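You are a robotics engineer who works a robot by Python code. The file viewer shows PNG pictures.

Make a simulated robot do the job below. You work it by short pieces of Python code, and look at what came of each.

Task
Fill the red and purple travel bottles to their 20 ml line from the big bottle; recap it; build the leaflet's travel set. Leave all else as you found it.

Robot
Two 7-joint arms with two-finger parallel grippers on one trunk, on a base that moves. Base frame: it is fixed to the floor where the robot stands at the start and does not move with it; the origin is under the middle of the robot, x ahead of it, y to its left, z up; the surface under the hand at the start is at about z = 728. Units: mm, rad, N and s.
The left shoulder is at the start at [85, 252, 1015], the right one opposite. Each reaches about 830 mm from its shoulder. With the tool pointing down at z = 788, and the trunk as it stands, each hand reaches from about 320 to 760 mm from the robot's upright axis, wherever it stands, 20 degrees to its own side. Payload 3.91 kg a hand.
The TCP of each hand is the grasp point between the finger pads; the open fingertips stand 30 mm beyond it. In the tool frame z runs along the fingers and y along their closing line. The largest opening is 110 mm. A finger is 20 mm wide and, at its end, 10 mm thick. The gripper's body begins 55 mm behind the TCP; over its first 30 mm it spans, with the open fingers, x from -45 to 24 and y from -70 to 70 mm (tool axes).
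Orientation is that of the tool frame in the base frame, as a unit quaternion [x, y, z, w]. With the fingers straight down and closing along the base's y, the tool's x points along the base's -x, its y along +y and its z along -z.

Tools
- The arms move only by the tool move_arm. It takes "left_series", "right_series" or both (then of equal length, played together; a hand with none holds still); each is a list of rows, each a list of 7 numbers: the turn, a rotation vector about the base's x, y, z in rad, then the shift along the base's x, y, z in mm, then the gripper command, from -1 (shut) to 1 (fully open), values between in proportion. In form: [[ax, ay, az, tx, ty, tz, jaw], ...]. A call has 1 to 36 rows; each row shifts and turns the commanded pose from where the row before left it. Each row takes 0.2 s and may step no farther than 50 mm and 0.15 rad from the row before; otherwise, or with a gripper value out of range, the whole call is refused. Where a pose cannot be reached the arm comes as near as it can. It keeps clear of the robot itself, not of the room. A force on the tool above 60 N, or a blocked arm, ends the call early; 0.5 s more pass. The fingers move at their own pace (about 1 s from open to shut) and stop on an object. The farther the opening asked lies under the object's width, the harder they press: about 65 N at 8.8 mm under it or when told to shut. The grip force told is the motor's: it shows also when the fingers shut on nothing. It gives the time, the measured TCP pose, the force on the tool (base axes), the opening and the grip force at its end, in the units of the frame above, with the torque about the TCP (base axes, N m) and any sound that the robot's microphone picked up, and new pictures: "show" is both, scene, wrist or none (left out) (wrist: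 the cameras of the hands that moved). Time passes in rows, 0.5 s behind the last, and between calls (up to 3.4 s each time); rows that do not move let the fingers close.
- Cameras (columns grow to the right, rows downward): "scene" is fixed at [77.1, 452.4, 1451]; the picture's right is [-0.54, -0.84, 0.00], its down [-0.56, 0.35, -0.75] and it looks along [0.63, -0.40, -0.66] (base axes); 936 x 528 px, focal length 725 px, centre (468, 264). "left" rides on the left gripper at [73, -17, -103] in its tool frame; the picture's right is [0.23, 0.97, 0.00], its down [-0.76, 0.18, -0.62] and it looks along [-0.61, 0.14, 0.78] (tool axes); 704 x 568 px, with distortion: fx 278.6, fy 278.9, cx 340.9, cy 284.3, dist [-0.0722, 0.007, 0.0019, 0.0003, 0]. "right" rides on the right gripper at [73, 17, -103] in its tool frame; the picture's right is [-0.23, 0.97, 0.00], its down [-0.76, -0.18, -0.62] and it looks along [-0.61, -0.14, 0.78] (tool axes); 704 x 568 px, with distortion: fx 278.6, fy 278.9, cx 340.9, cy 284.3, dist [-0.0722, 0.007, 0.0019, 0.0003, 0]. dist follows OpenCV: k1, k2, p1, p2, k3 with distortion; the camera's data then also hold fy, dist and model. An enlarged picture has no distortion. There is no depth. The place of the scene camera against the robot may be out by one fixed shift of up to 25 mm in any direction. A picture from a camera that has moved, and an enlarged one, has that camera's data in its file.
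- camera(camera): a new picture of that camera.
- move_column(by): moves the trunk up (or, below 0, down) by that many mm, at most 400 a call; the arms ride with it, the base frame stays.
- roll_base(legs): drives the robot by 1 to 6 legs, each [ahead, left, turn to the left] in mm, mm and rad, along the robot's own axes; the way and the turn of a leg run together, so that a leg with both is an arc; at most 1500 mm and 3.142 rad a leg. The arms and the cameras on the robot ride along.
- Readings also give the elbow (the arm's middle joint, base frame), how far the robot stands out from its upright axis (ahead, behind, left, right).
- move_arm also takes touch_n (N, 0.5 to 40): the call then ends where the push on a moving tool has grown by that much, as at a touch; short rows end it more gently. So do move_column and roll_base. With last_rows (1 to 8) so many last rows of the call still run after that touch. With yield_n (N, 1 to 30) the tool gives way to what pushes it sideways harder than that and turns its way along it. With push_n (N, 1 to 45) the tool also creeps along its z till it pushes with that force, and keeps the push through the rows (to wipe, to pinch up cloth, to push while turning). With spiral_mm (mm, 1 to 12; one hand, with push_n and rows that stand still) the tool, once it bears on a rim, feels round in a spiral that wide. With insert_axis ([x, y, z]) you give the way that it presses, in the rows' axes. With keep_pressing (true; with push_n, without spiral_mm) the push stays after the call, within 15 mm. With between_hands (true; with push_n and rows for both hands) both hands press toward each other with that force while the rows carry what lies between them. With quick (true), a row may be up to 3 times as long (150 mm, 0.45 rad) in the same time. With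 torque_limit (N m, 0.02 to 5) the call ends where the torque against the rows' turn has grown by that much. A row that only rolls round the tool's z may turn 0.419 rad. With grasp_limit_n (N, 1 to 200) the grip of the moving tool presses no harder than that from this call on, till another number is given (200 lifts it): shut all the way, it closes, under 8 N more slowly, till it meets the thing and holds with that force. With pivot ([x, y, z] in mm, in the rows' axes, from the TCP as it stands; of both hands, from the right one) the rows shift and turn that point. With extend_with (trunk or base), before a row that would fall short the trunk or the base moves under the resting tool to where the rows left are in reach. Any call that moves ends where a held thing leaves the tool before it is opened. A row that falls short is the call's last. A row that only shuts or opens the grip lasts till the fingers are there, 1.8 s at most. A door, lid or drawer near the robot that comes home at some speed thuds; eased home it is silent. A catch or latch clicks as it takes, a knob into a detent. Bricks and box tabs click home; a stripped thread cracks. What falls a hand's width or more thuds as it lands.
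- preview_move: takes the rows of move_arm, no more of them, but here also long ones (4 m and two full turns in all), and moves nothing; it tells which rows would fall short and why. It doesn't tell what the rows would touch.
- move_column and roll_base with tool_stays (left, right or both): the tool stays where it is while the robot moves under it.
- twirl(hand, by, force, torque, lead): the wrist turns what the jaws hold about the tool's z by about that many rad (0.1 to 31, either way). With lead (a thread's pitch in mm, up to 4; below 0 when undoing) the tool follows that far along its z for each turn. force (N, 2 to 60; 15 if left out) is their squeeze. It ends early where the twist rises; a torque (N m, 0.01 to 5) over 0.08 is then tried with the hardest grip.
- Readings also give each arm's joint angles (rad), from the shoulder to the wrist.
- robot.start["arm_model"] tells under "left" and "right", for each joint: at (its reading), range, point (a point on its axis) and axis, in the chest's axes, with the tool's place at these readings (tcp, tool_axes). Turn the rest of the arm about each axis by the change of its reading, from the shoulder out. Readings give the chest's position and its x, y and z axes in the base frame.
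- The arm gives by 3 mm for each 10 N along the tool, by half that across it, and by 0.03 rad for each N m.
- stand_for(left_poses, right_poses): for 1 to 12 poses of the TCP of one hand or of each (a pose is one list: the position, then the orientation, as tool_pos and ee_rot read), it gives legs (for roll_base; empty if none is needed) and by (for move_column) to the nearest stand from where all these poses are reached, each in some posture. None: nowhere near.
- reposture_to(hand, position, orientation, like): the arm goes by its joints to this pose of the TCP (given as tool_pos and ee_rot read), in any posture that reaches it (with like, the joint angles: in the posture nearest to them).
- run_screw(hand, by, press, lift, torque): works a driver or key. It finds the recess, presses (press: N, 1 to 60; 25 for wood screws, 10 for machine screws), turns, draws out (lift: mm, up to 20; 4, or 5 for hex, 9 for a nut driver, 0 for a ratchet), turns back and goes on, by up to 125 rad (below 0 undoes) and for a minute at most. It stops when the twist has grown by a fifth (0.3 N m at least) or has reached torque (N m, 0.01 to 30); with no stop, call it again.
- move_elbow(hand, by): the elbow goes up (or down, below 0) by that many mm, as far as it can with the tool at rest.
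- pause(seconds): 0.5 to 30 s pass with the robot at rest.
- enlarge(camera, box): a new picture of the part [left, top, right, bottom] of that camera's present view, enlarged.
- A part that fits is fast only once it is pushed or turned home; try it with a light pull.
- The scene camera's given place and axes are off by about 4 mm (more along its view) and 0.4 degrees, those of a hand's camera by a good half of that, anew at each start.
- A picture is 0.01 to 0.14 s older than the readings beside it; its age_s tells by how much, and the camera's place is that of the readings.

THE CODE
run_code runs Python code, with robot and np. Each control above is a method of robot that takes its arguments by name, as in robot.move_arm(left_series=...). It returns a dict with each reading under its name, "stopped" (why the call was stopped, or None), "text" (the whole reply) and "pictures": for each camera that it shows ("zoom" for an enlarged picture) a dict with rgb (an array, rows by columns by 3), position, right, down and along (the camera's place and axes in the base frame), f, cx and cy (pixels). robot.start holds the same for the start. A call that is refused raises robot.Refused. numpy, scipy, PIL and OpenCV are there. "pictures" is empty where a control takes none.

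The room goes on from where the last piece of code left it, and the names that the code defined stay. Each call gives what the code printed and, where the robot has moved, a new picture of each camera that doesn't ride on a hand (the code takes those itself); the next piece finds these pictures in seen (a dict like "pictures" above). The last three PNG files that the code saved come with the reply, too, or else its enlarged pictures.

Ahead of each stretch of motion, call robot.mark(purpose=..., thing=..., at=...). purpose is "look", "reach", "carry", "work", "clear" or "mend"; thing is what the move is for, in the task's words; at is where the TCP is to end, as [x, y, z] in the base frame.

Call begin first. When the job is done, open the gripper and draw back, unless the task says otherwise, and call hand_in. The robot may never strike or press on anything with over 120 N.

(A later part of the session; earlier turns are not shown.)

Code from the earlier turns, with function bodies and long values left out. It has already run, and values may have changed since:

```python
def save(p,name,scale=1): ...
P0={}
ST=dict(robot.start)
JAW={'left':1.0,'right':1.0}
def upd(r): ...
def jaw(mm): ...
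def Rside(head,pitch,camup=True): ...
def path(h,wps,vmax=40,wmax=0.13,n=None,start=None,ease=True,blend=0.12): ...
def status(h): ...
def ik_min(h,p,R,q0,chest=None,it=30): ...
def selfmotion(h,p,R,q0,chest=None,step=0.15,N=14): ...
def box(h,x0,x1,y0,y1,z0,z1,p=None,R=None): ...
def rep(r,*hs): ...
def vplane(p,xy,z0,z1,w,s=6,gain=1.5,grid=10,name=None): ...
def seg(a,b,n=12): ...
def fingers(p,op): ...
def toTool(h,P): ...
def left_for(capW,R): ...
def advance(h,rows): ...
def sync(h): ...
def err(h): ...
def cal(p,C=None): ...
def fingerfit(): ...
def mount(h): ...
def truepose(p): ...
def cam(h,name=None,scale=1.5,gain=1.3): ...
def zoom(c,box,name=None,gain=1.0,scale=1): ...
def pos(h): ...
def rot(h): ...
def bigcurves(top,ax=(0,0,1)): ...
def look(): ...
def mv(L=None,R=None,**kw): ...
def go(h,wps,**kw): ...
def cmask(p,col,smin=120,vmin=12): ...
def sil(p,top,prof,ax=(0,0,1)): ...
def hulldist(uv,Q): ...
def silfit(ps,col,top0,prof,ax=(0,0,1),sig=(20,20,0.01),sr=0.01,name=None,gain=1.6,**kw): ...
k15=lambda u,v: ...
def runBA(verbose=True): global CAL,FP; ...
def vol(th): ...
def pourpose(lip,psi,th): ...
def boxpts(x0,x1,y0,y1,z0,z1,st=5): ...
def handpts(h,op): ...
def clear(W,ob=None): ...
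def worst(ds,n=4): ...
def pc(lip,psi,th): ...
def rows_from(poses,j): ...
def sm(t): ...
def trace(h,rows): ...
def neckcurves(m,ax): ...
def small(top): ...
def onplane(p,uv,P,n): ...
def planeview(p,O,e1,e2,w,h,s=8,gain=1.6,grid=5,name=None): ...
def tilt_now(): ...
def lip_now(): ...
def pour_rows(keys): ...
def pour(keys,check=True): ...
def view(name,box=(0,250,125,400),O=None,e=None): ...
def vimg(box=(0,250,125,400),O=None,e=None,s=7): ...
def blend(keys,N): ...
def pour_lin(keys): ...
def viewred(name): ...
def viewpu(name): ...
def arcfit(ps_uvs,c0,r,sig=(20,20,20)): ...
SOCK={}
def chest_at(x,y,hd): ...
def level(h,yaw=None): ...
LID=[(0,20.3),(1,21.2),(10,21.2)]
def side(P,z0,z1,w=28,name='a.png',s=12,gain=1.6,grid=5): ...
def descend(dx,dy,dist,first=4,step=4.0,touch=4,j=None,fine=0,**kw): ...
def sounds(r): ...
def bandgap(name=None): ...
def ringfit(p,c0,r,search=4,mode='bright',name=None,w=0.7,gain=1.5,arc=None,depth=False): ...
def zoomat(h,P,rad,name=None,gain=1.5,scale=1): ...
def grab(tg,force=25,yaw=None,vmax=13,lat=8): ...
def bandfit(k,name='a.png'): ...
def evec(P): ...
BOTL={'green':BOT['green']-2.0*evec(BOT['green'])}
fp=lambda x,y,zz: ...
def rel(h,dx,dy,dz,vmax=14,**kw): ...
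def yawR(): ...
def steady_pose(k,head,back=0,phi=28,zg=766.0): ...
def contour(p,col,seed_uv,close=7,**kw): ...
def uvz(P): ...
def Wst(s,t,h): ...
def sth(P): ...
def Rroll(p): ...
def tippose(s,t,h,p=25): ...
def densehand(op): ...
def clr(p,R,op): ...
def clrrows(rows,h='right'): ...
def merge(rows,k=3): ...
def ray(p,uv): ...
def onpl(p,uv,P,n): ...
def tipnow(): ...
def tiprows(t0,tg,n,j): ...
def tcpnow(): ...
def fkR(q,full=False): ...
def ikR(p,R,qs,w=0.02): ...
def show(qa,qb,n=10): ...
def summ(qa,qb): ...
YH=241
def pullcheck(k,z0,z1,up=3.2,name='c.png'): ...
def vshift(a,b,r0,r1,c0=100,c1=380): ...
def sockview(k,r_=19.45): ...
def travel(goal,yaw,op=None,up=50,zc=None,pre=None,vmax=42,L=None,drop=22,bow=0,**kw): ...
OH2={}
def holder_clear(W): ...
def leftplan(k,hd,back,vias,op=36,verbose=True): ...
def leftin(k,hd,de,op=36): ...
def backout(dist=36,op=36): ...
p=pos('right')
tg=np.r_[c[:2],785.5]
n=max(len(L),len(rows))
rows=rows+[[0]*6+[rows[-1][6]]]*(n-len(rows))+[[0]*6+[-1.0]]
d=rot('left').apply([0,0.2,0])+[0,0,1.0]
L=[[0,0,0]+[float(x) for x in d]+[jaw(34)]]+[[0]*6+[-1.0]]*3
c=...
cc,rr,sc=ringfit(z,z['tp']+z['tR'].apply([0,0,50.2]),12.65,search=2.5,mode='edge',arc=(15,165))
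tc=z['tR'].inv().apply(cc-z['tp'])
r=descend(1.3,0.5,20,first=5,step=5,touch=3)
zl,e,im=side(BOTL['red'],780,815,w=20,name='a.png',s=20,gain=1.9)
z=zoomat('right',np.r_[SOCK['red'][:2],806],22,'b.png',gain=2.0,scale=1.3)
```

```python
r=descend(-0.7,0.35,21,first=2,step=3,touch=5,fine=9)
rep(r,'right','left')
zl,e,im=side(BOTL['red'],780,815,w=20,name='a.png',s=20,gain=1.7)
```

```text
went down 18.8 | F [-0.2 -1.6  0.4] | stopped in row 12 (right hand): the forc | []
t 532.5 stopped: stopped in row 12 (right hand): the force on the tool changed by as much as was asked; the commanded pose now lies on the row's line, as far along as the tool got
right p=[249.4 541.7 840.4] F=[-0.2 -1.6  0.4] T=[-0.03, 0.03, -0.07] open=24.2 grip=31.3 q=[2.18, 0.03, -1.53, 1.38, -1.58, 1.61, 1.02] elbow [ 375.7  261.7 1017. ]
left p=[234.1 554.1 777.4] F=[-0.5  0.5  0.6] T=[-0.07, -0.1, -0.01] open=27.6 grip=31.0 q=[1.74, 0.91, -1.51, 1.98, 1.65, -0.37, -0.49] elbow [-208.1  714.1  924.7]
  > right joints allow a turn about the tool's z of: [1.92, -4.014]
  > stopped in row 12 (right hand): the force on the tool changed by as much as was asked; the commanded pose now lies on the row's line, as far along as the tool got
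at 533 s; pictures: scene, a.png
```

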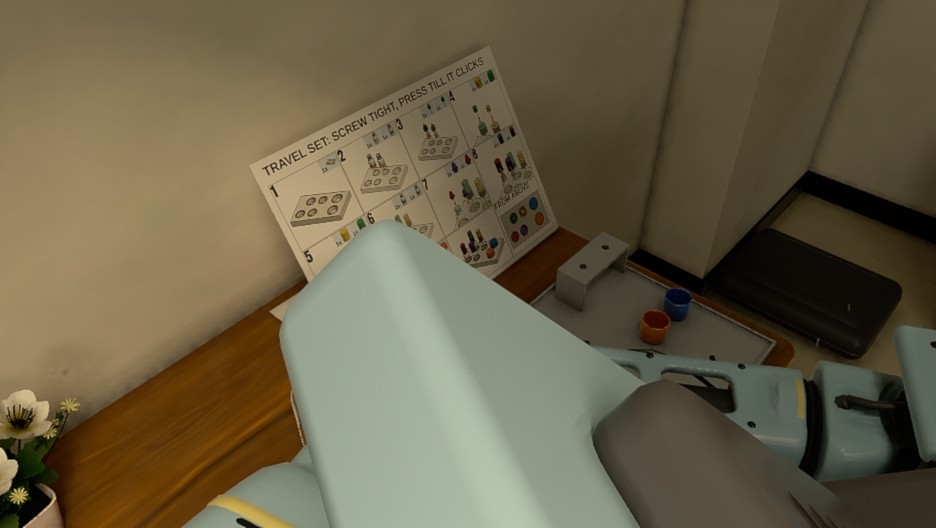

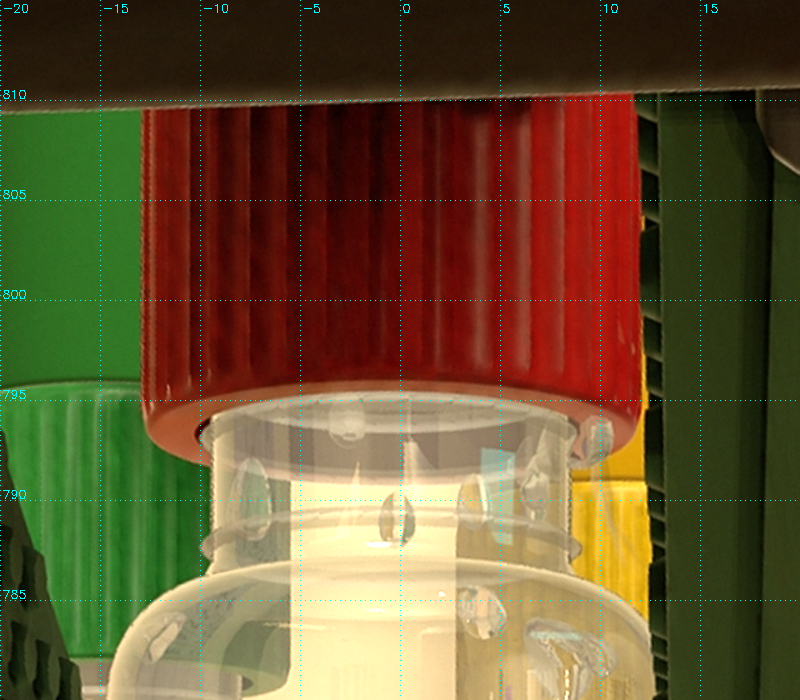

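```python
robot.mark(purpose="work",thing="red screw cap",at=[250,542,837])
r=upd(robot.twirl(hand='right',by=20,force=20,torque=0.3,lead=3)); look(); JAW['right']=jaw(ST['right_opening'])
rep(r,'right','left'); print(yawR())
zl,e,im=side(BOTL['red'],745,815,w=24,name='a.png',s=12,gain=1.7)
z=zoomat('right',np.r_[SOCK['red'][:2],806],50,'b.png',gain=2.0,scale=1.0)
```

```text
t 582.6 stopped: the twist at the wrist rose to the torque asked for
right p=[250.2 542.3 837.9] F=[-0.1 -0.4 -0.8] T=[-0.01, -0.02, -0.01] open=37.8 grip=0.0 q=[2.14, 0.02, -1.49, 1.38, -1.62, 1.65, -0.3] elbow [ 375.8  263.3 1008. ]
left p=[231.9 553.6 778.7] F=[ 0.   0.3 -0.1] T=[0.03, 0.02, 0.0] open=27.6 grip=30.9 q=[1.74, 0.91, -1.51, 1.98, 1.65, -0.37, -0.49] elbow [-208.1  714.1  924.7]
  > fingers rolled: 7.906
  > strokes: 7
  > stopped: the twist at the wrist rose to the torque asked for
-42.88667398275261
at 583 s; pictures: scene, a.png, b.png
```

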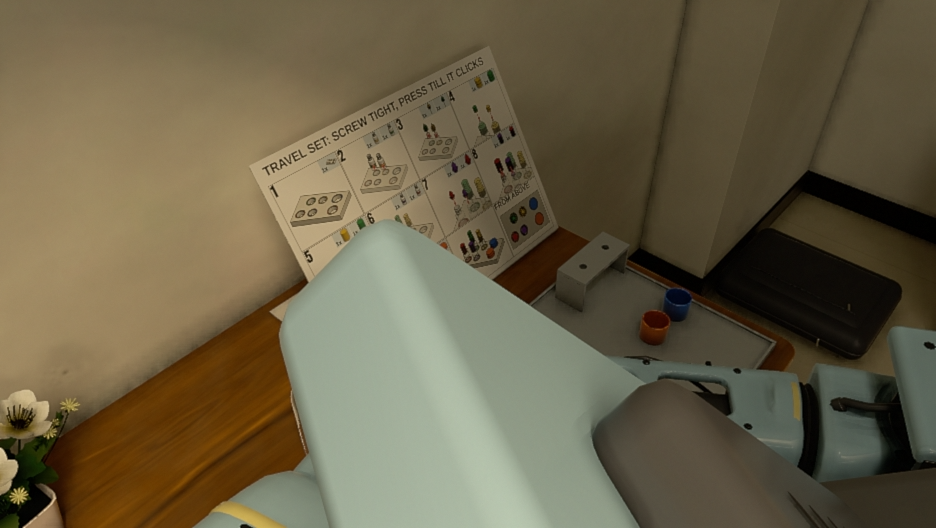

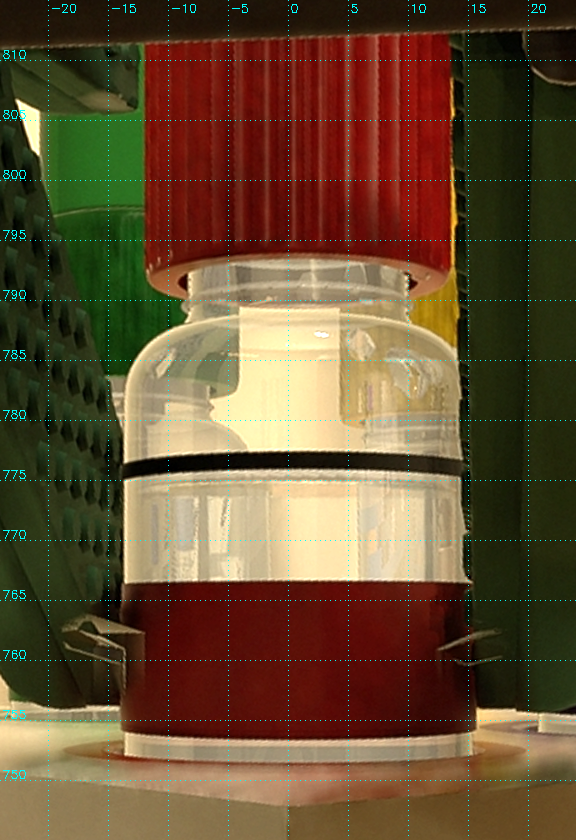

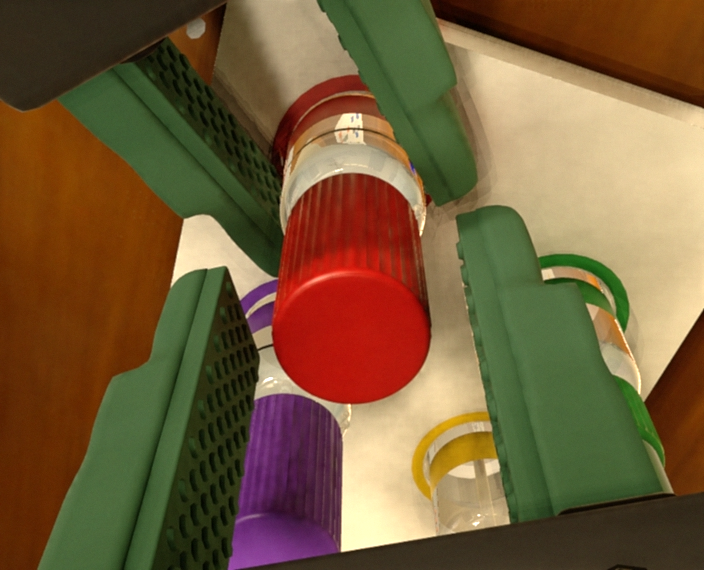

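```python
OH2['red_top']=(np.r_[BOTL['red'][:2],827],12.8)
RL=rot('left'); pre,pb=backout(36,37)
STB2=(np.array([165,535,882.]),Rside(-28,30,False))
rowsL=pre+path('left',[(np.array([182,560,835.]),STB2[1],50),(STB2[0],STB2[1],70)],start=(pb,RL,jaw(37)),vmax=22)
T=trace('left',rowsL); ops=[37]+[(q[6]+1)*55 for q in rowsL]
Ws=[p+R.apply(handpts('left',o)) for (p,R),o in zip(T,ops)]
print([worst([clear(W,OH2)],1)[0] for W in Ws]); print(robot.preview_move(left_series=rowsL)['text'])
g=np.array(P0['jar_bl'])
robot.mark(purpose="reach",thing="blue jar",at=[float(g[0]),float(g[1]),787])
r=travel(g+[0,0,45],235,op=52,up=48,zc=900,drop=35,bow=40,L=[[0]*6+[-1.0]]*2+rowsL)
rep(r,'right','left')
z1=zoomat('right',g-[0,0,8],36,'b.png',gain=2.0,scale=1.2)
c,rr,sc=ringfit(z1,g-[0,0,0.3],18.7,search=5,mode='edge',name='c.png',gain=2.0); print(c,rr,sc,toTool('right',c))
Lp=cam('left'); save(np.clip(Lp['rgb'][::-1,::-1].astype(float)*1.4,0,255),'a.png',1.5)
```

```text
[('red_body', 3.3), ('red_body', 3.3), ('red_body', 3.3), ('red_body', 3.4), ('red_body', 3.6), ('red_body', 7.4), ('red_body', 14.7), ('red_top', 17.9), ('red_top', 22.0), ('red_top', 25.6), ('red_top', 32.3), ('red_top', 41.0), ('red_top', 46.6), ('red_top', 49.4)]
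every row is in reach
t 588.1 stopped: None
right p=[ 530.2 -178.5  814. ] F=[-0.4  0.4 -0.1] T=[-0.03, -0.01, 0.02] open=52.0 grip=0.1 q=[2.11, 2.1, -1.59, 1.85, -1.56, 1.49, -0.46] elbow [ 248.  -298.7 1028.3]
left p=[166.4 536.5 880.6] F=[ 0.  -0.9 -0.1] T=[0.01, -0.02, -0.02] open=69.7 grip=0.0 q=[1.91, 1.13, -1.44, 2.32, 1.5, -0.52, -0.1] elbow [-268.7  710.3  977.6]
  > left joints allow a turn about the tool's z of: [2.793, -3.142]
  > right joints allow a turn about the tool's z of: [3.316, -2.443]
[ 530.4 -179.6  768.3] 18.02 6.0 [-0.8  1.  45.7]
at 588 s; pictures: scene, b.png, c.png, a.png
```

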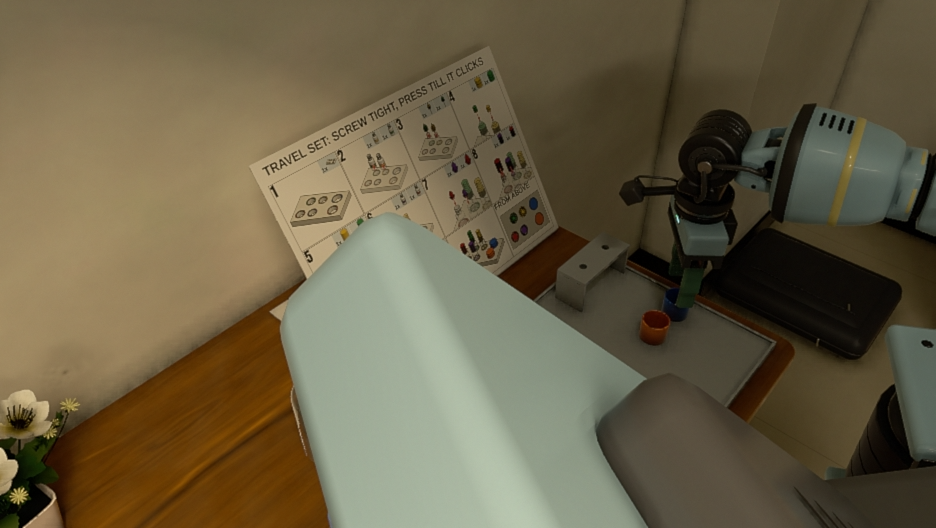

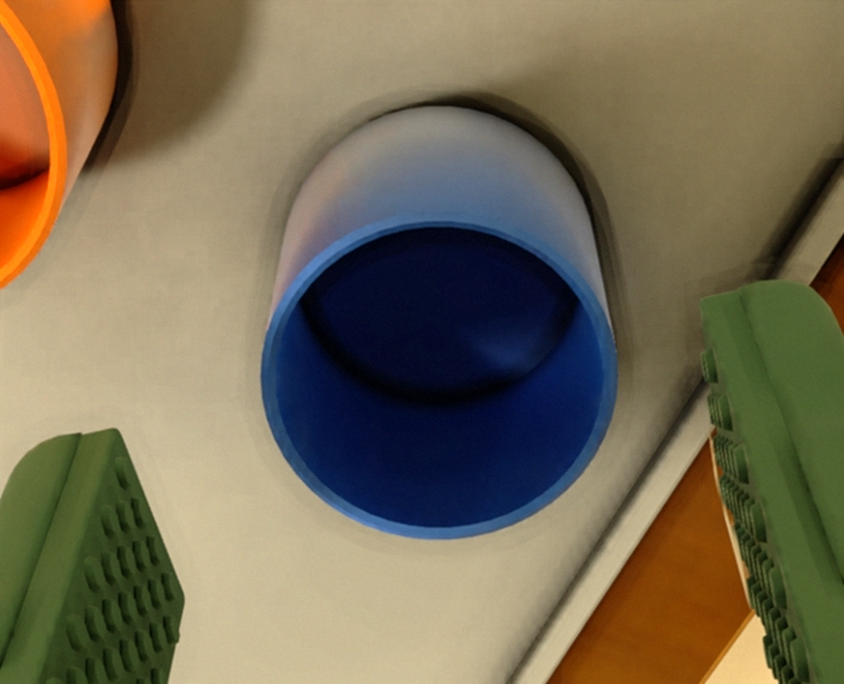

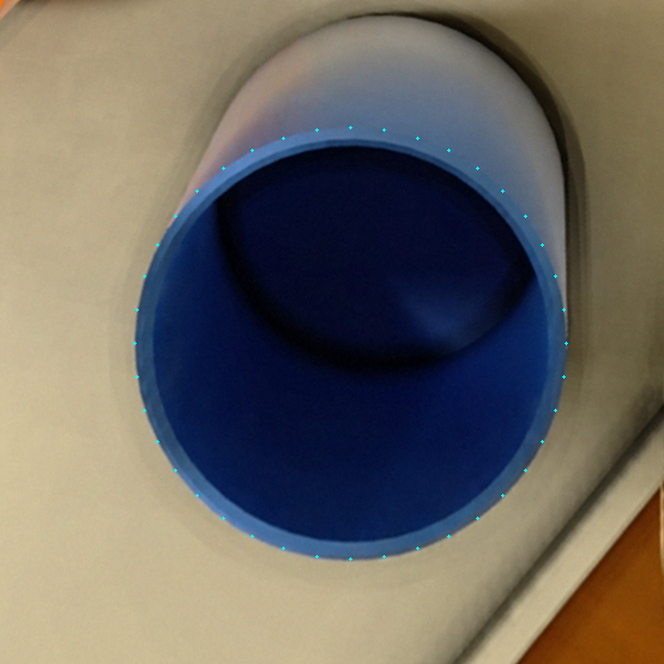

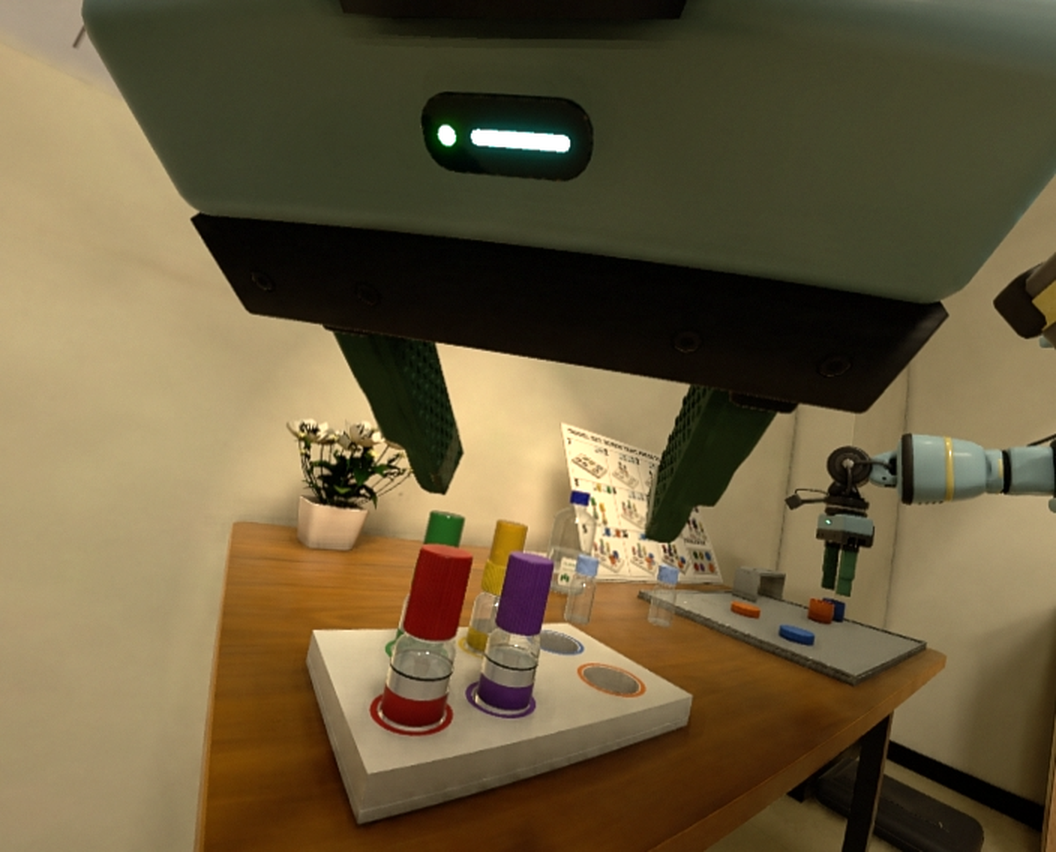

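```python
r=grab(np.r_[c[:2],786.5],25)
robot.mark(purpose="carry",thing="blue jar",at=[348,428.5,786])
r=travel([348.3,429,810],YH,up=70,zc=900,drop=70,bow=30)
rep(r,'right')
def jarview(k):
    z=zoomat('right',SOCK[k]+[0,0,8],42,'b.png',gain=1.4)
    c,rr,sc=ringfit(z,SOCK[k]-[0,0,2.5],23,search=6,mode='edge',arc=(0,180),name='c.png',gain=1.2); print('socket',c,rr,sc,'tool',z['tR'].inv().apply(c-z['tp']))
    cj,rj,sj=ringfit(z,z['tp']+z['tR'].apply([0,0,18]),18,search=3,mode='edge',arc=(200,340)); print('jar rim',z['tR'].inv().apply(cj-z['tp']),rj,sj)
    zl,e,im=side(SOCK[k]+[0,2,0],738,795,w=30,name='a.png',s=13,gain=1.5); print(rot('right').inv().apply(e).round(2).tolist())
jarview('blue')
```

```text
grab right p=[ 528.5 -180.2  784.3] F=[ 0.2 -0.3  0. ] T=[-0.01, -0.04, 0.02] open=34.7 grip=22.7 q=[2.11, 2.09, -1.67, 1.85, -1.58, 1.41, -0.47] None
t 595.3 stopped: None
right p=[350.  429.6 811.7] F=[ 0.6 -0.9  0.1] T=[0.0, -0.01, 0.01] open=34.7 grip=23.1 q=[2.06, 0.46, -1.46, 1.74, -1.66, 1.65, 0.96] elbow [458.3 140.2 981.5]
  > right joints allow a turn about the tool's z of: [2.094, -3.84]
socket [347.3 427.6 747.9] 23.18 8.6 tool [-2.9 -1.6 63.8]
jar rim [ 0.6 -0.1 18. ] 17.87 9.8
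[-1.0, 0.04, 0.0]
at 595 s; pictures: scene, b.png, c.png, a.png
```

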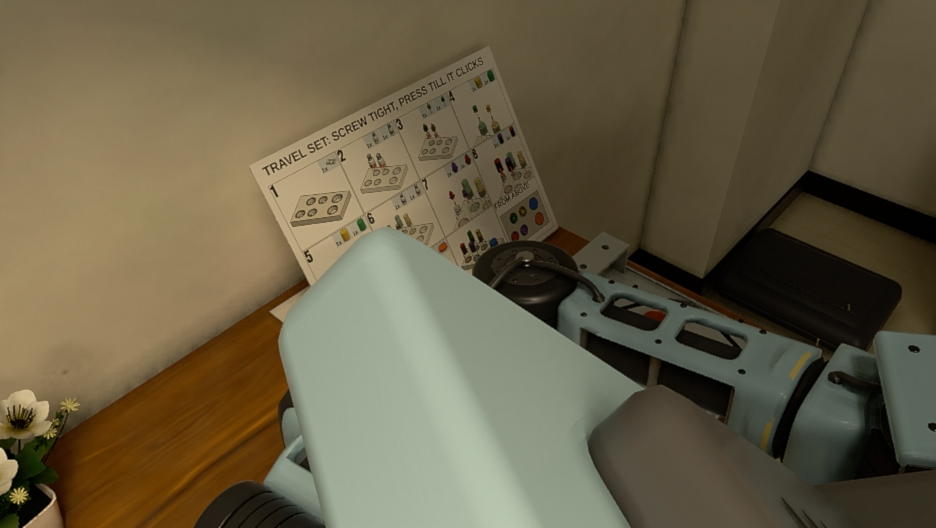

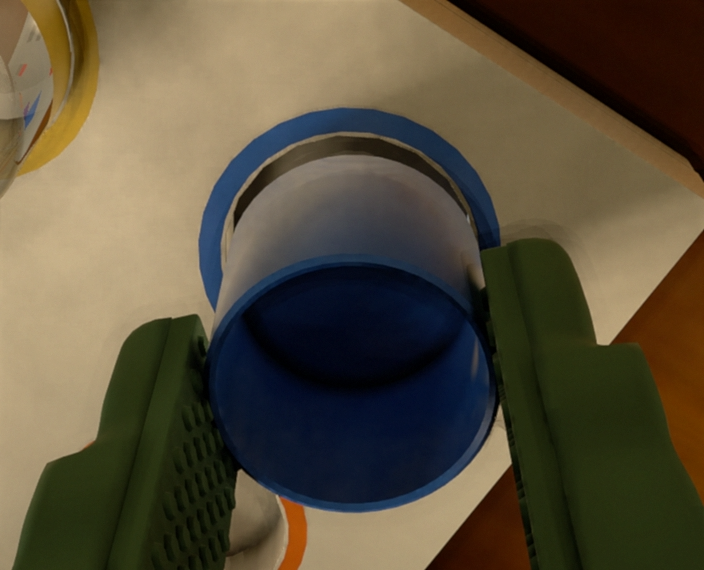

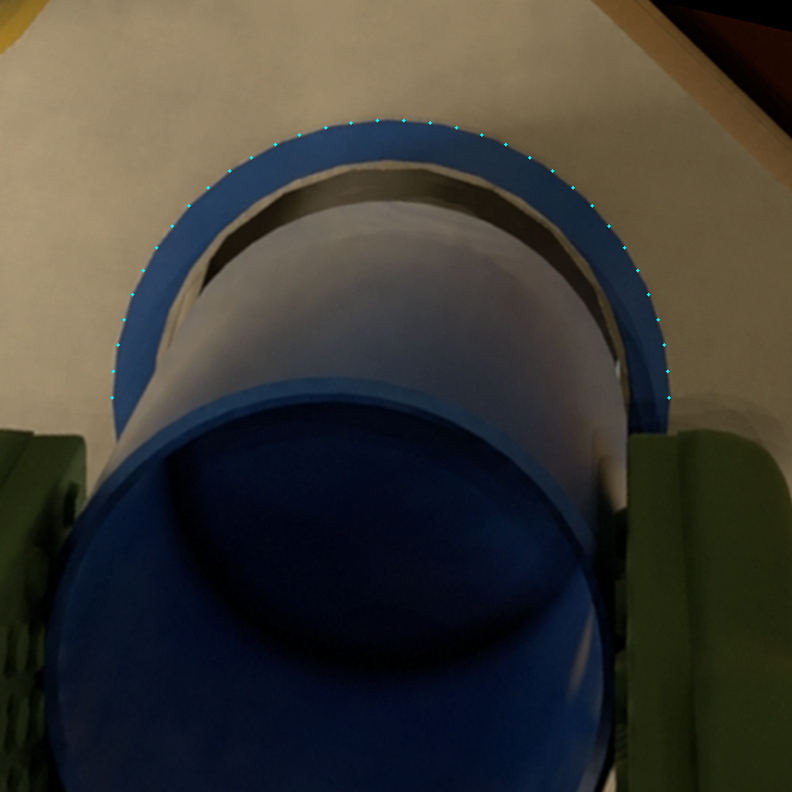

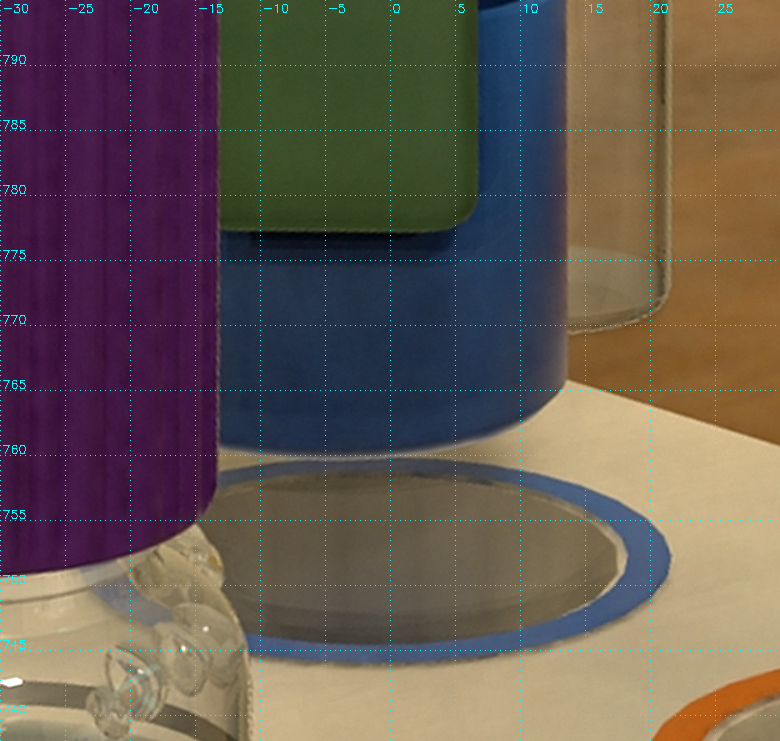

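```python
r=descend(-3.1,-1.1,33,first=6,step=4.5,fine=9,touch=4)
rep(r,'right')
zl,e,im=side(SOCK['blue']+[0,2,0],738,795,w=30,name='a.png',s=13,gain=1.5)
z=zoomat('right',SOCK['blue']+[0,0,8],42,'b.png',gain=1.6)
```

```text
went down 27.0 | F [1.  0.1 0.9] | stopped in row 11 (right hand): the forc | []
t 597.9 stopped: stopped in row 11 (right hand): the force on the tool changed by as much as was asked; the commanded pose now lies on the row's line, as far along as the tool got
right p=[346.1 426.5 784.7] F=[1.  0.1 0.9] T=[0.05, -0.02, -0.02] open=34.7 grip=22.9 q=[2.02, 0.47, -1.49, 1.76, -1.71, 1.61, 0.96] elbow [455.8 137.7 970.4]
  > right joints allow a turn about the tool's z of: [2.094, -3.84]
  > stopped in row 11 (right hand): the force on the tool changed by as much as was asked; the commanded pose now lies on the row's line, as far along as the tool got
at 598 s; pictures: scene, a.png, b.png
```

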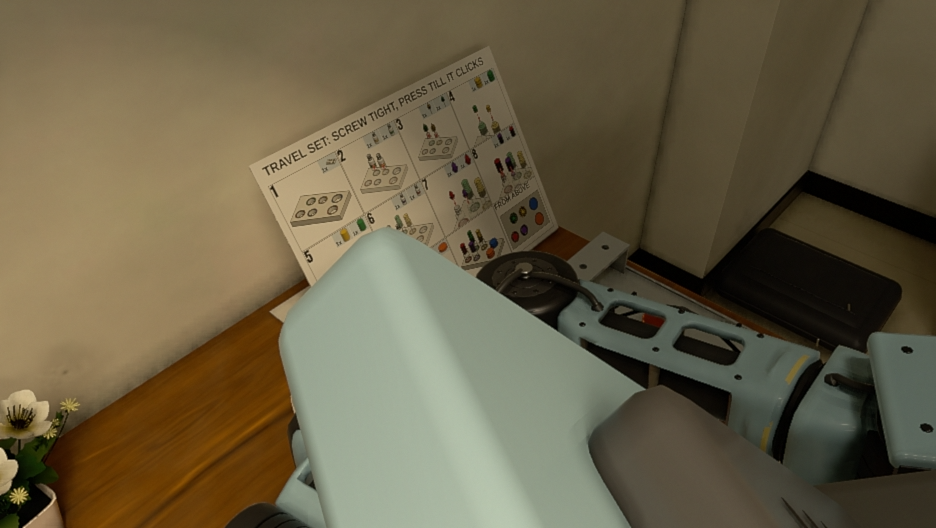

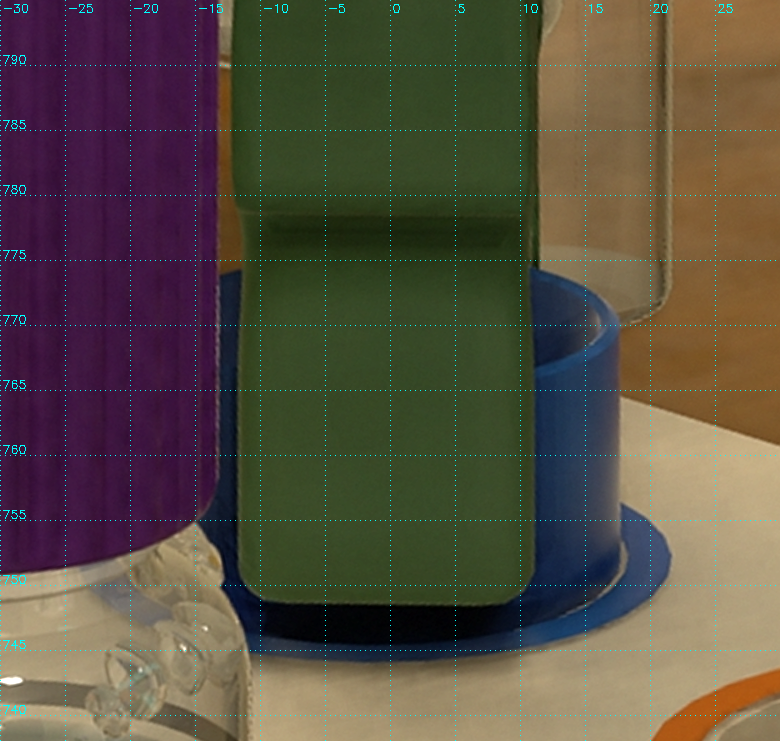

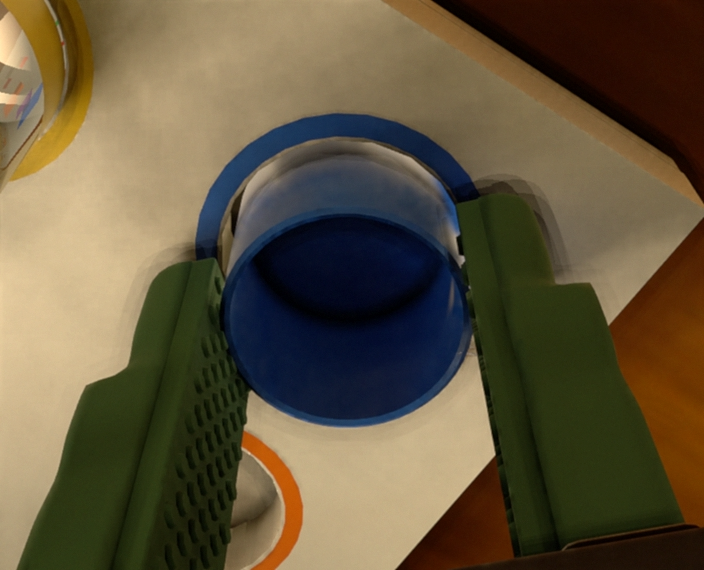

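```python
g=np.array(P0['jar_or'])
robot.mark(purpose="reach",thing="orange jar",at=[float(g[0]),float(g[1]),787])
r=travel(g+[0.5,-0.5,45],236,op=50,up=70,zc=885,drop=32,bow=0,pre=[[0]*6+[jaw(46)]]*2)
rep(r,'right')
z1=zoomat('right',g-[0,0,8],36,'b.png',gain=1.7,scale=1.0)
c,rr,sc=ringfit(z1,g-[0,0,0.3],18,search=5,mode='edge',name='c.png',gain=1.7); print(c,rr,sc,toTool('right',c))
zl,e,im=side(SOCK['blue']+[0,2,0],738,795,w=30,name='a.png',s=13,gain=1.5)
```

```text
t 603.0 stopped: None
right p=[ 515.8 -123.5  814.3] F=[-0.2 -0.6  0.2] T=[-0.04, -0.03, 0.0] open=50.7 grip=0.0 q=[2.05, 2.06, -1.54, 2.0, -1.55, 1.47, -0.3] elbow [ 262.6 -293.  1033.4]
  > right joints allow a turn about the tool's z of: [3.316, -2.618]
[ 515.2 -123.3  767.9] 18.02 5.8 [-0.3 -0.7 46.4]
at 603 s; pictures: scene, b.png, c.png, a.png
```

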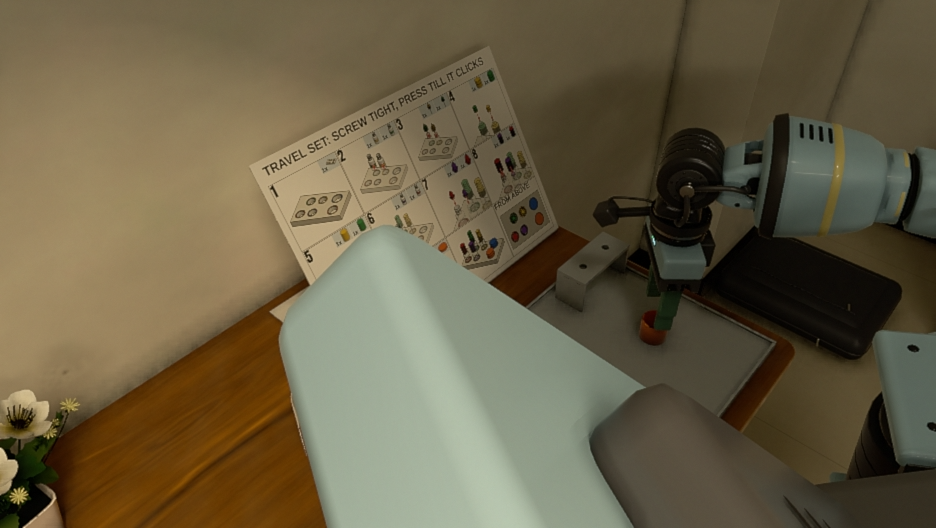

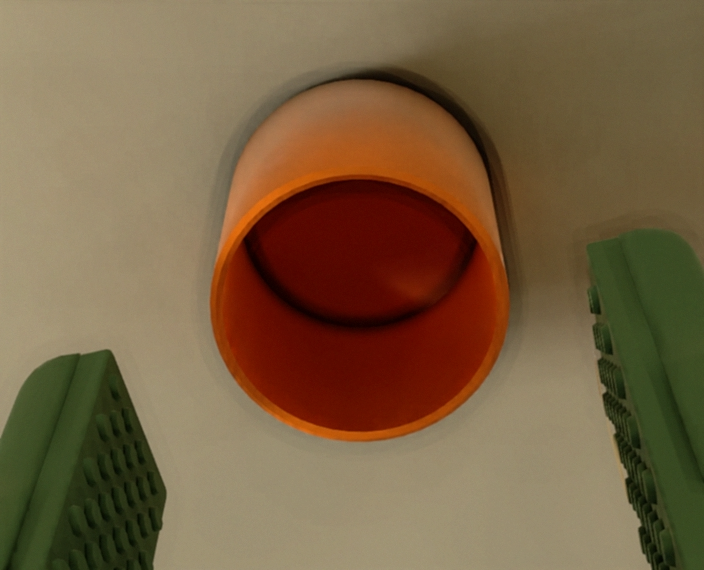

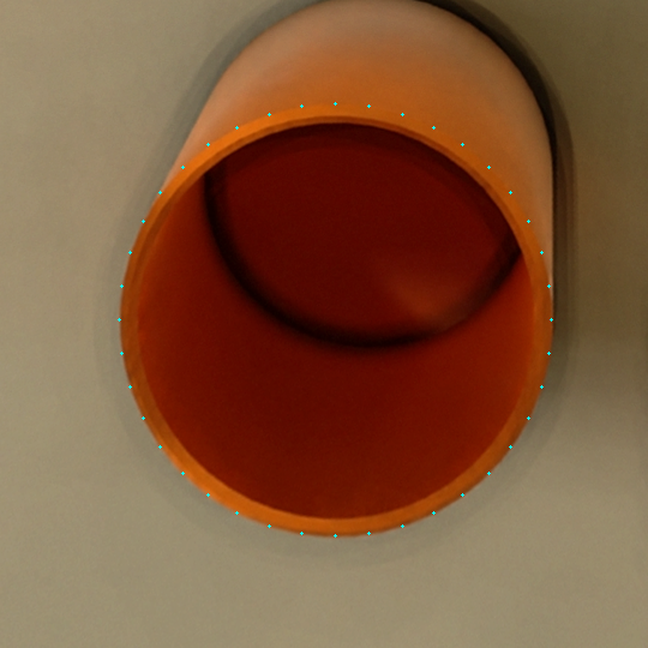

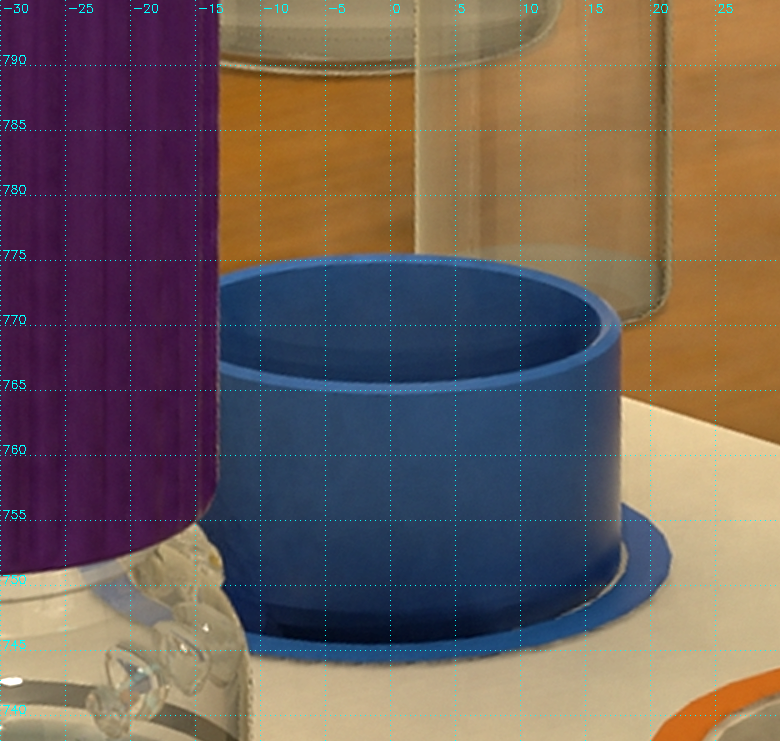

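```python
r=grab(np.r_[c[:2],786.5],25)
robot.mark(purpose="carry",thing="orange jar",at=[289.5,410.5,785])
r=travel([289.3,410.3,810],YH,up=65,zc=885,drop=60,bow=25)
rep(r,'right')
jarview('orange')
```

```text
grab right p=[ 515.7 -123.   785.8] F=[0.  0.7 0.8] T=[-0.02, 0.04, -0.01] open=34.5 grip=22.0 q=[2.02, 2.05, -1.61, 2.0, -1.58, 1.39, -0.29] None
t 609.8 stopped: None
right p=[287.  411.3 808.8] F=[ 0.5  0.2 -0.9] T=[0.02, 0.0, -0.01] open=34.5 grip=22.0 q=[2.06, 0.43, -1.47, 1.93, -1.66, 1.65, 1.16] elbow [454.2 151.7 979.3]
  > right joints allow a turn about the tool's z of: [1.92, -4.014]
socket [289.4 411.5 747.9] 23.06 7.3 tool [ 1.3  2.4 60.9]
jar rim [-0.  -0.2 18. ] 17.93 7.5
[-0.99, -0.1, -0.0]
at 610 s; pictures: scene, b.png, c.png, a.png
```

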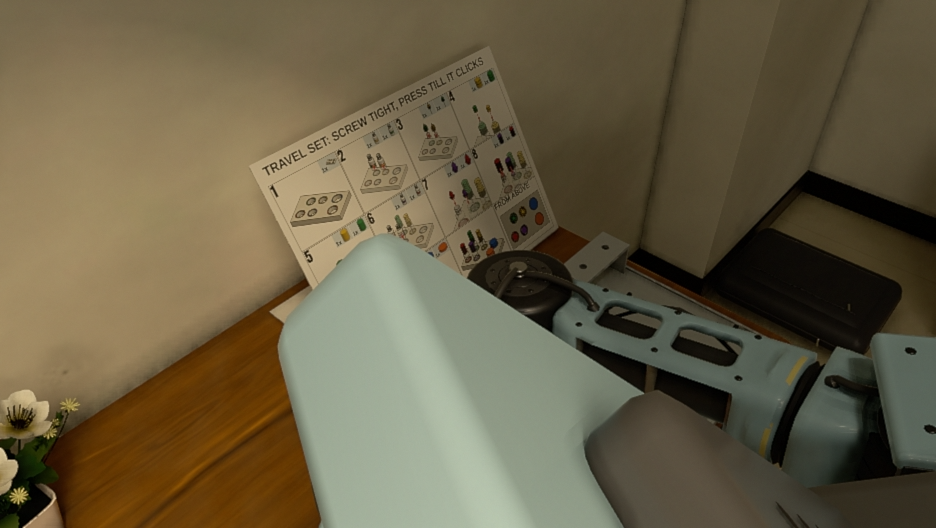

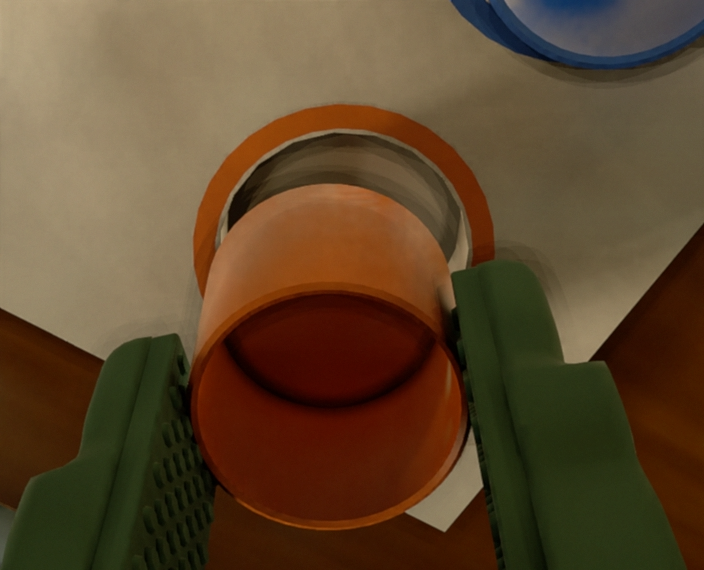

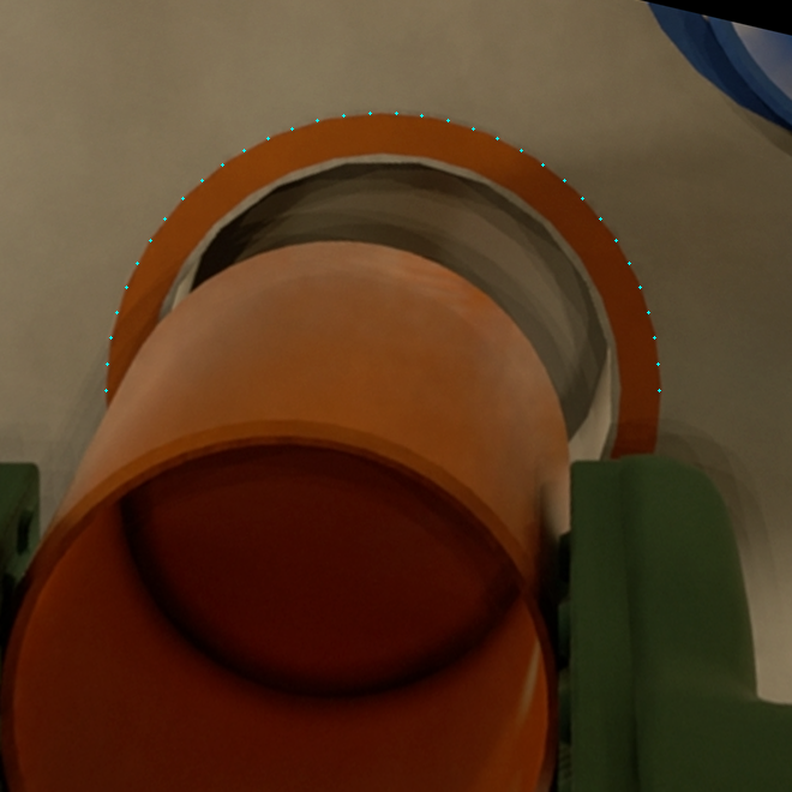

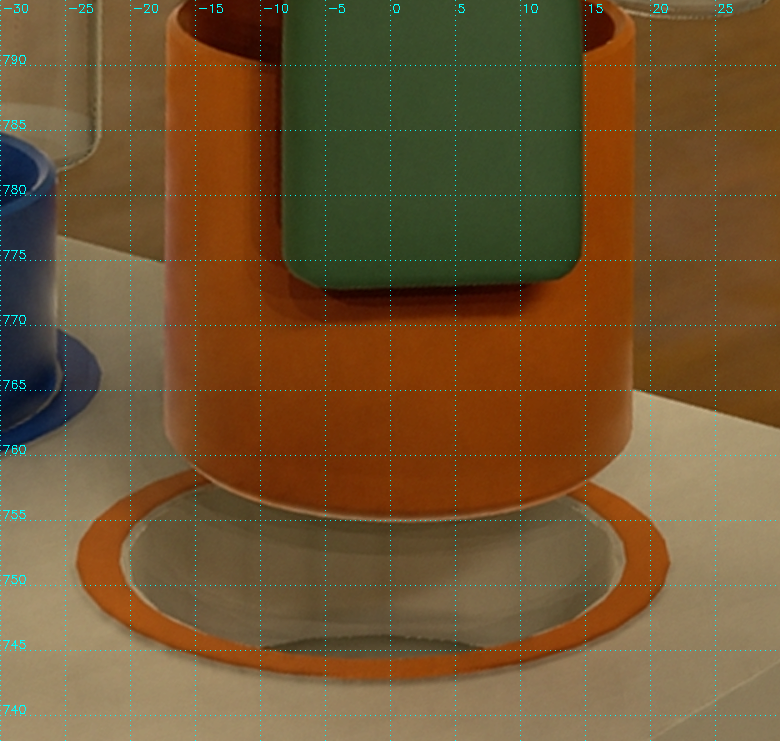

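```python
r=descend(1.7,2.1,30,first=5,step=4.5,fine=9,touch=4)
rep(r,'right')
zl,e,im=side(SOCK['orange']+[0,2,0],738,795,w=30,name='a.png',s=13,gain=1.5)
print(LID)
```

```text
went down 23.0 | F [-0.3  0.1  1.4] | stopped in row 11 (right hand): the forc | []
t 612.5 stopped: stopped in row 11 (right hand): the force on the tool changed by as much as was asked; the commanded pose now lies on the row's line, as far along as the tool got
right p=[291.  410.2 785.8] F=[-0.3  0.1  1.4] T=[0.0, 0.0, -0.04] open=34.5 grip=21.8 q=[2.02, 0.44, -1.5, 1.92, -1.71, 1.62, 1.14] elbow [452.8 147.1 967.6]
  > right joints allow a turn about the tool's z of: [1.92, -4.014]
  > stopped in row 11 (right hand): the force on the tool changed by as much as was asked; the commanded pose now lies on the row's line, as far along as the tool got
[(0, 20.3), (1, 21.2), (10, 21.2)]
at 612 s; pictures: scene, a.png
```

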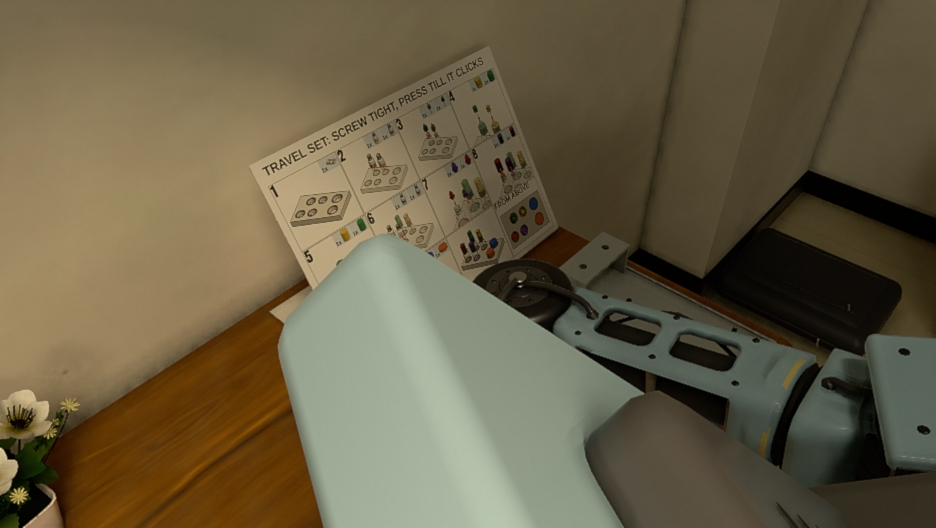

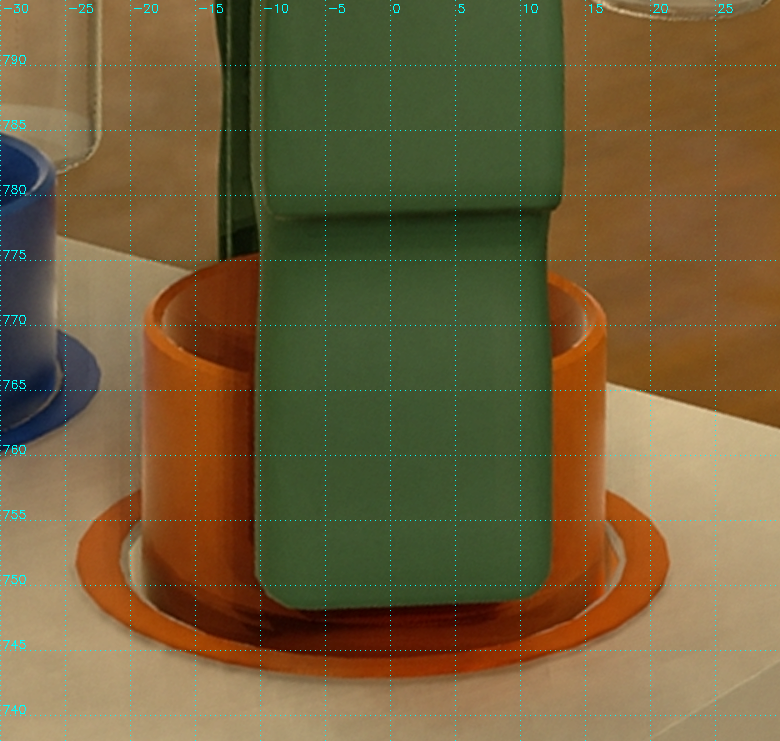

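```python
g=np.array([425.3,51.7,747.0])
robot.mark(purpose="reach",thing="blue lid",at=[float(g[0]),float(g[1]),768])
r=travel(g+[0,0,48],236,op=56,up=60,zc=862,drop=35,bow=15,pre=[[0]*6+[jaw(46)]]*2)
rep(r,'right')
z1=zoomat('right',g-[0,0,3],38,'b.png',gain=1.7,scale=1.2)
c,rr,sc=ringfit(z1,g-[0,0,1.0],21.2,search=5,mode='edge',arc=(185,355),name='c.png',gain=1.7); print(c,rr,sc,toTool('right',c))
cb,rb,sb=ringfit(z1,np.r_[g[:2],735.5],21.2,search=5,mode='edge',arc=(15,165),name='a.png',gain=1.7); print(cb,rb,sb,toTool('right',cb))
print(robot.preview_move(right_series=[[0,0,0,0,0,-28,0]])['text'])
```

```text
t 616.4 stopped: None
right p=[424.4  53.  793.9] F=[-0.2  0.9  0.1] T=[0.03, -0.01, 0.02] open=55.5 grip=0.1 q=[1.89, 1.75, -1.41, 2.43, -1.64, 1.45, 0.45] elbow [ 353.2 -241.6 1023.4]
  > right joints allow a turn about the tool's z of: [2.443, -3.316]
[425.3  51.2 746. ] 20.88 6.5 [-0.9  1.5 47.9]
[425.1  50.9 735.5] 21.13 5.6 [-1.3  1.3 58.4]
every row is in reach
at 616 s; pictures: scene, b.png, c.png, a.png
```

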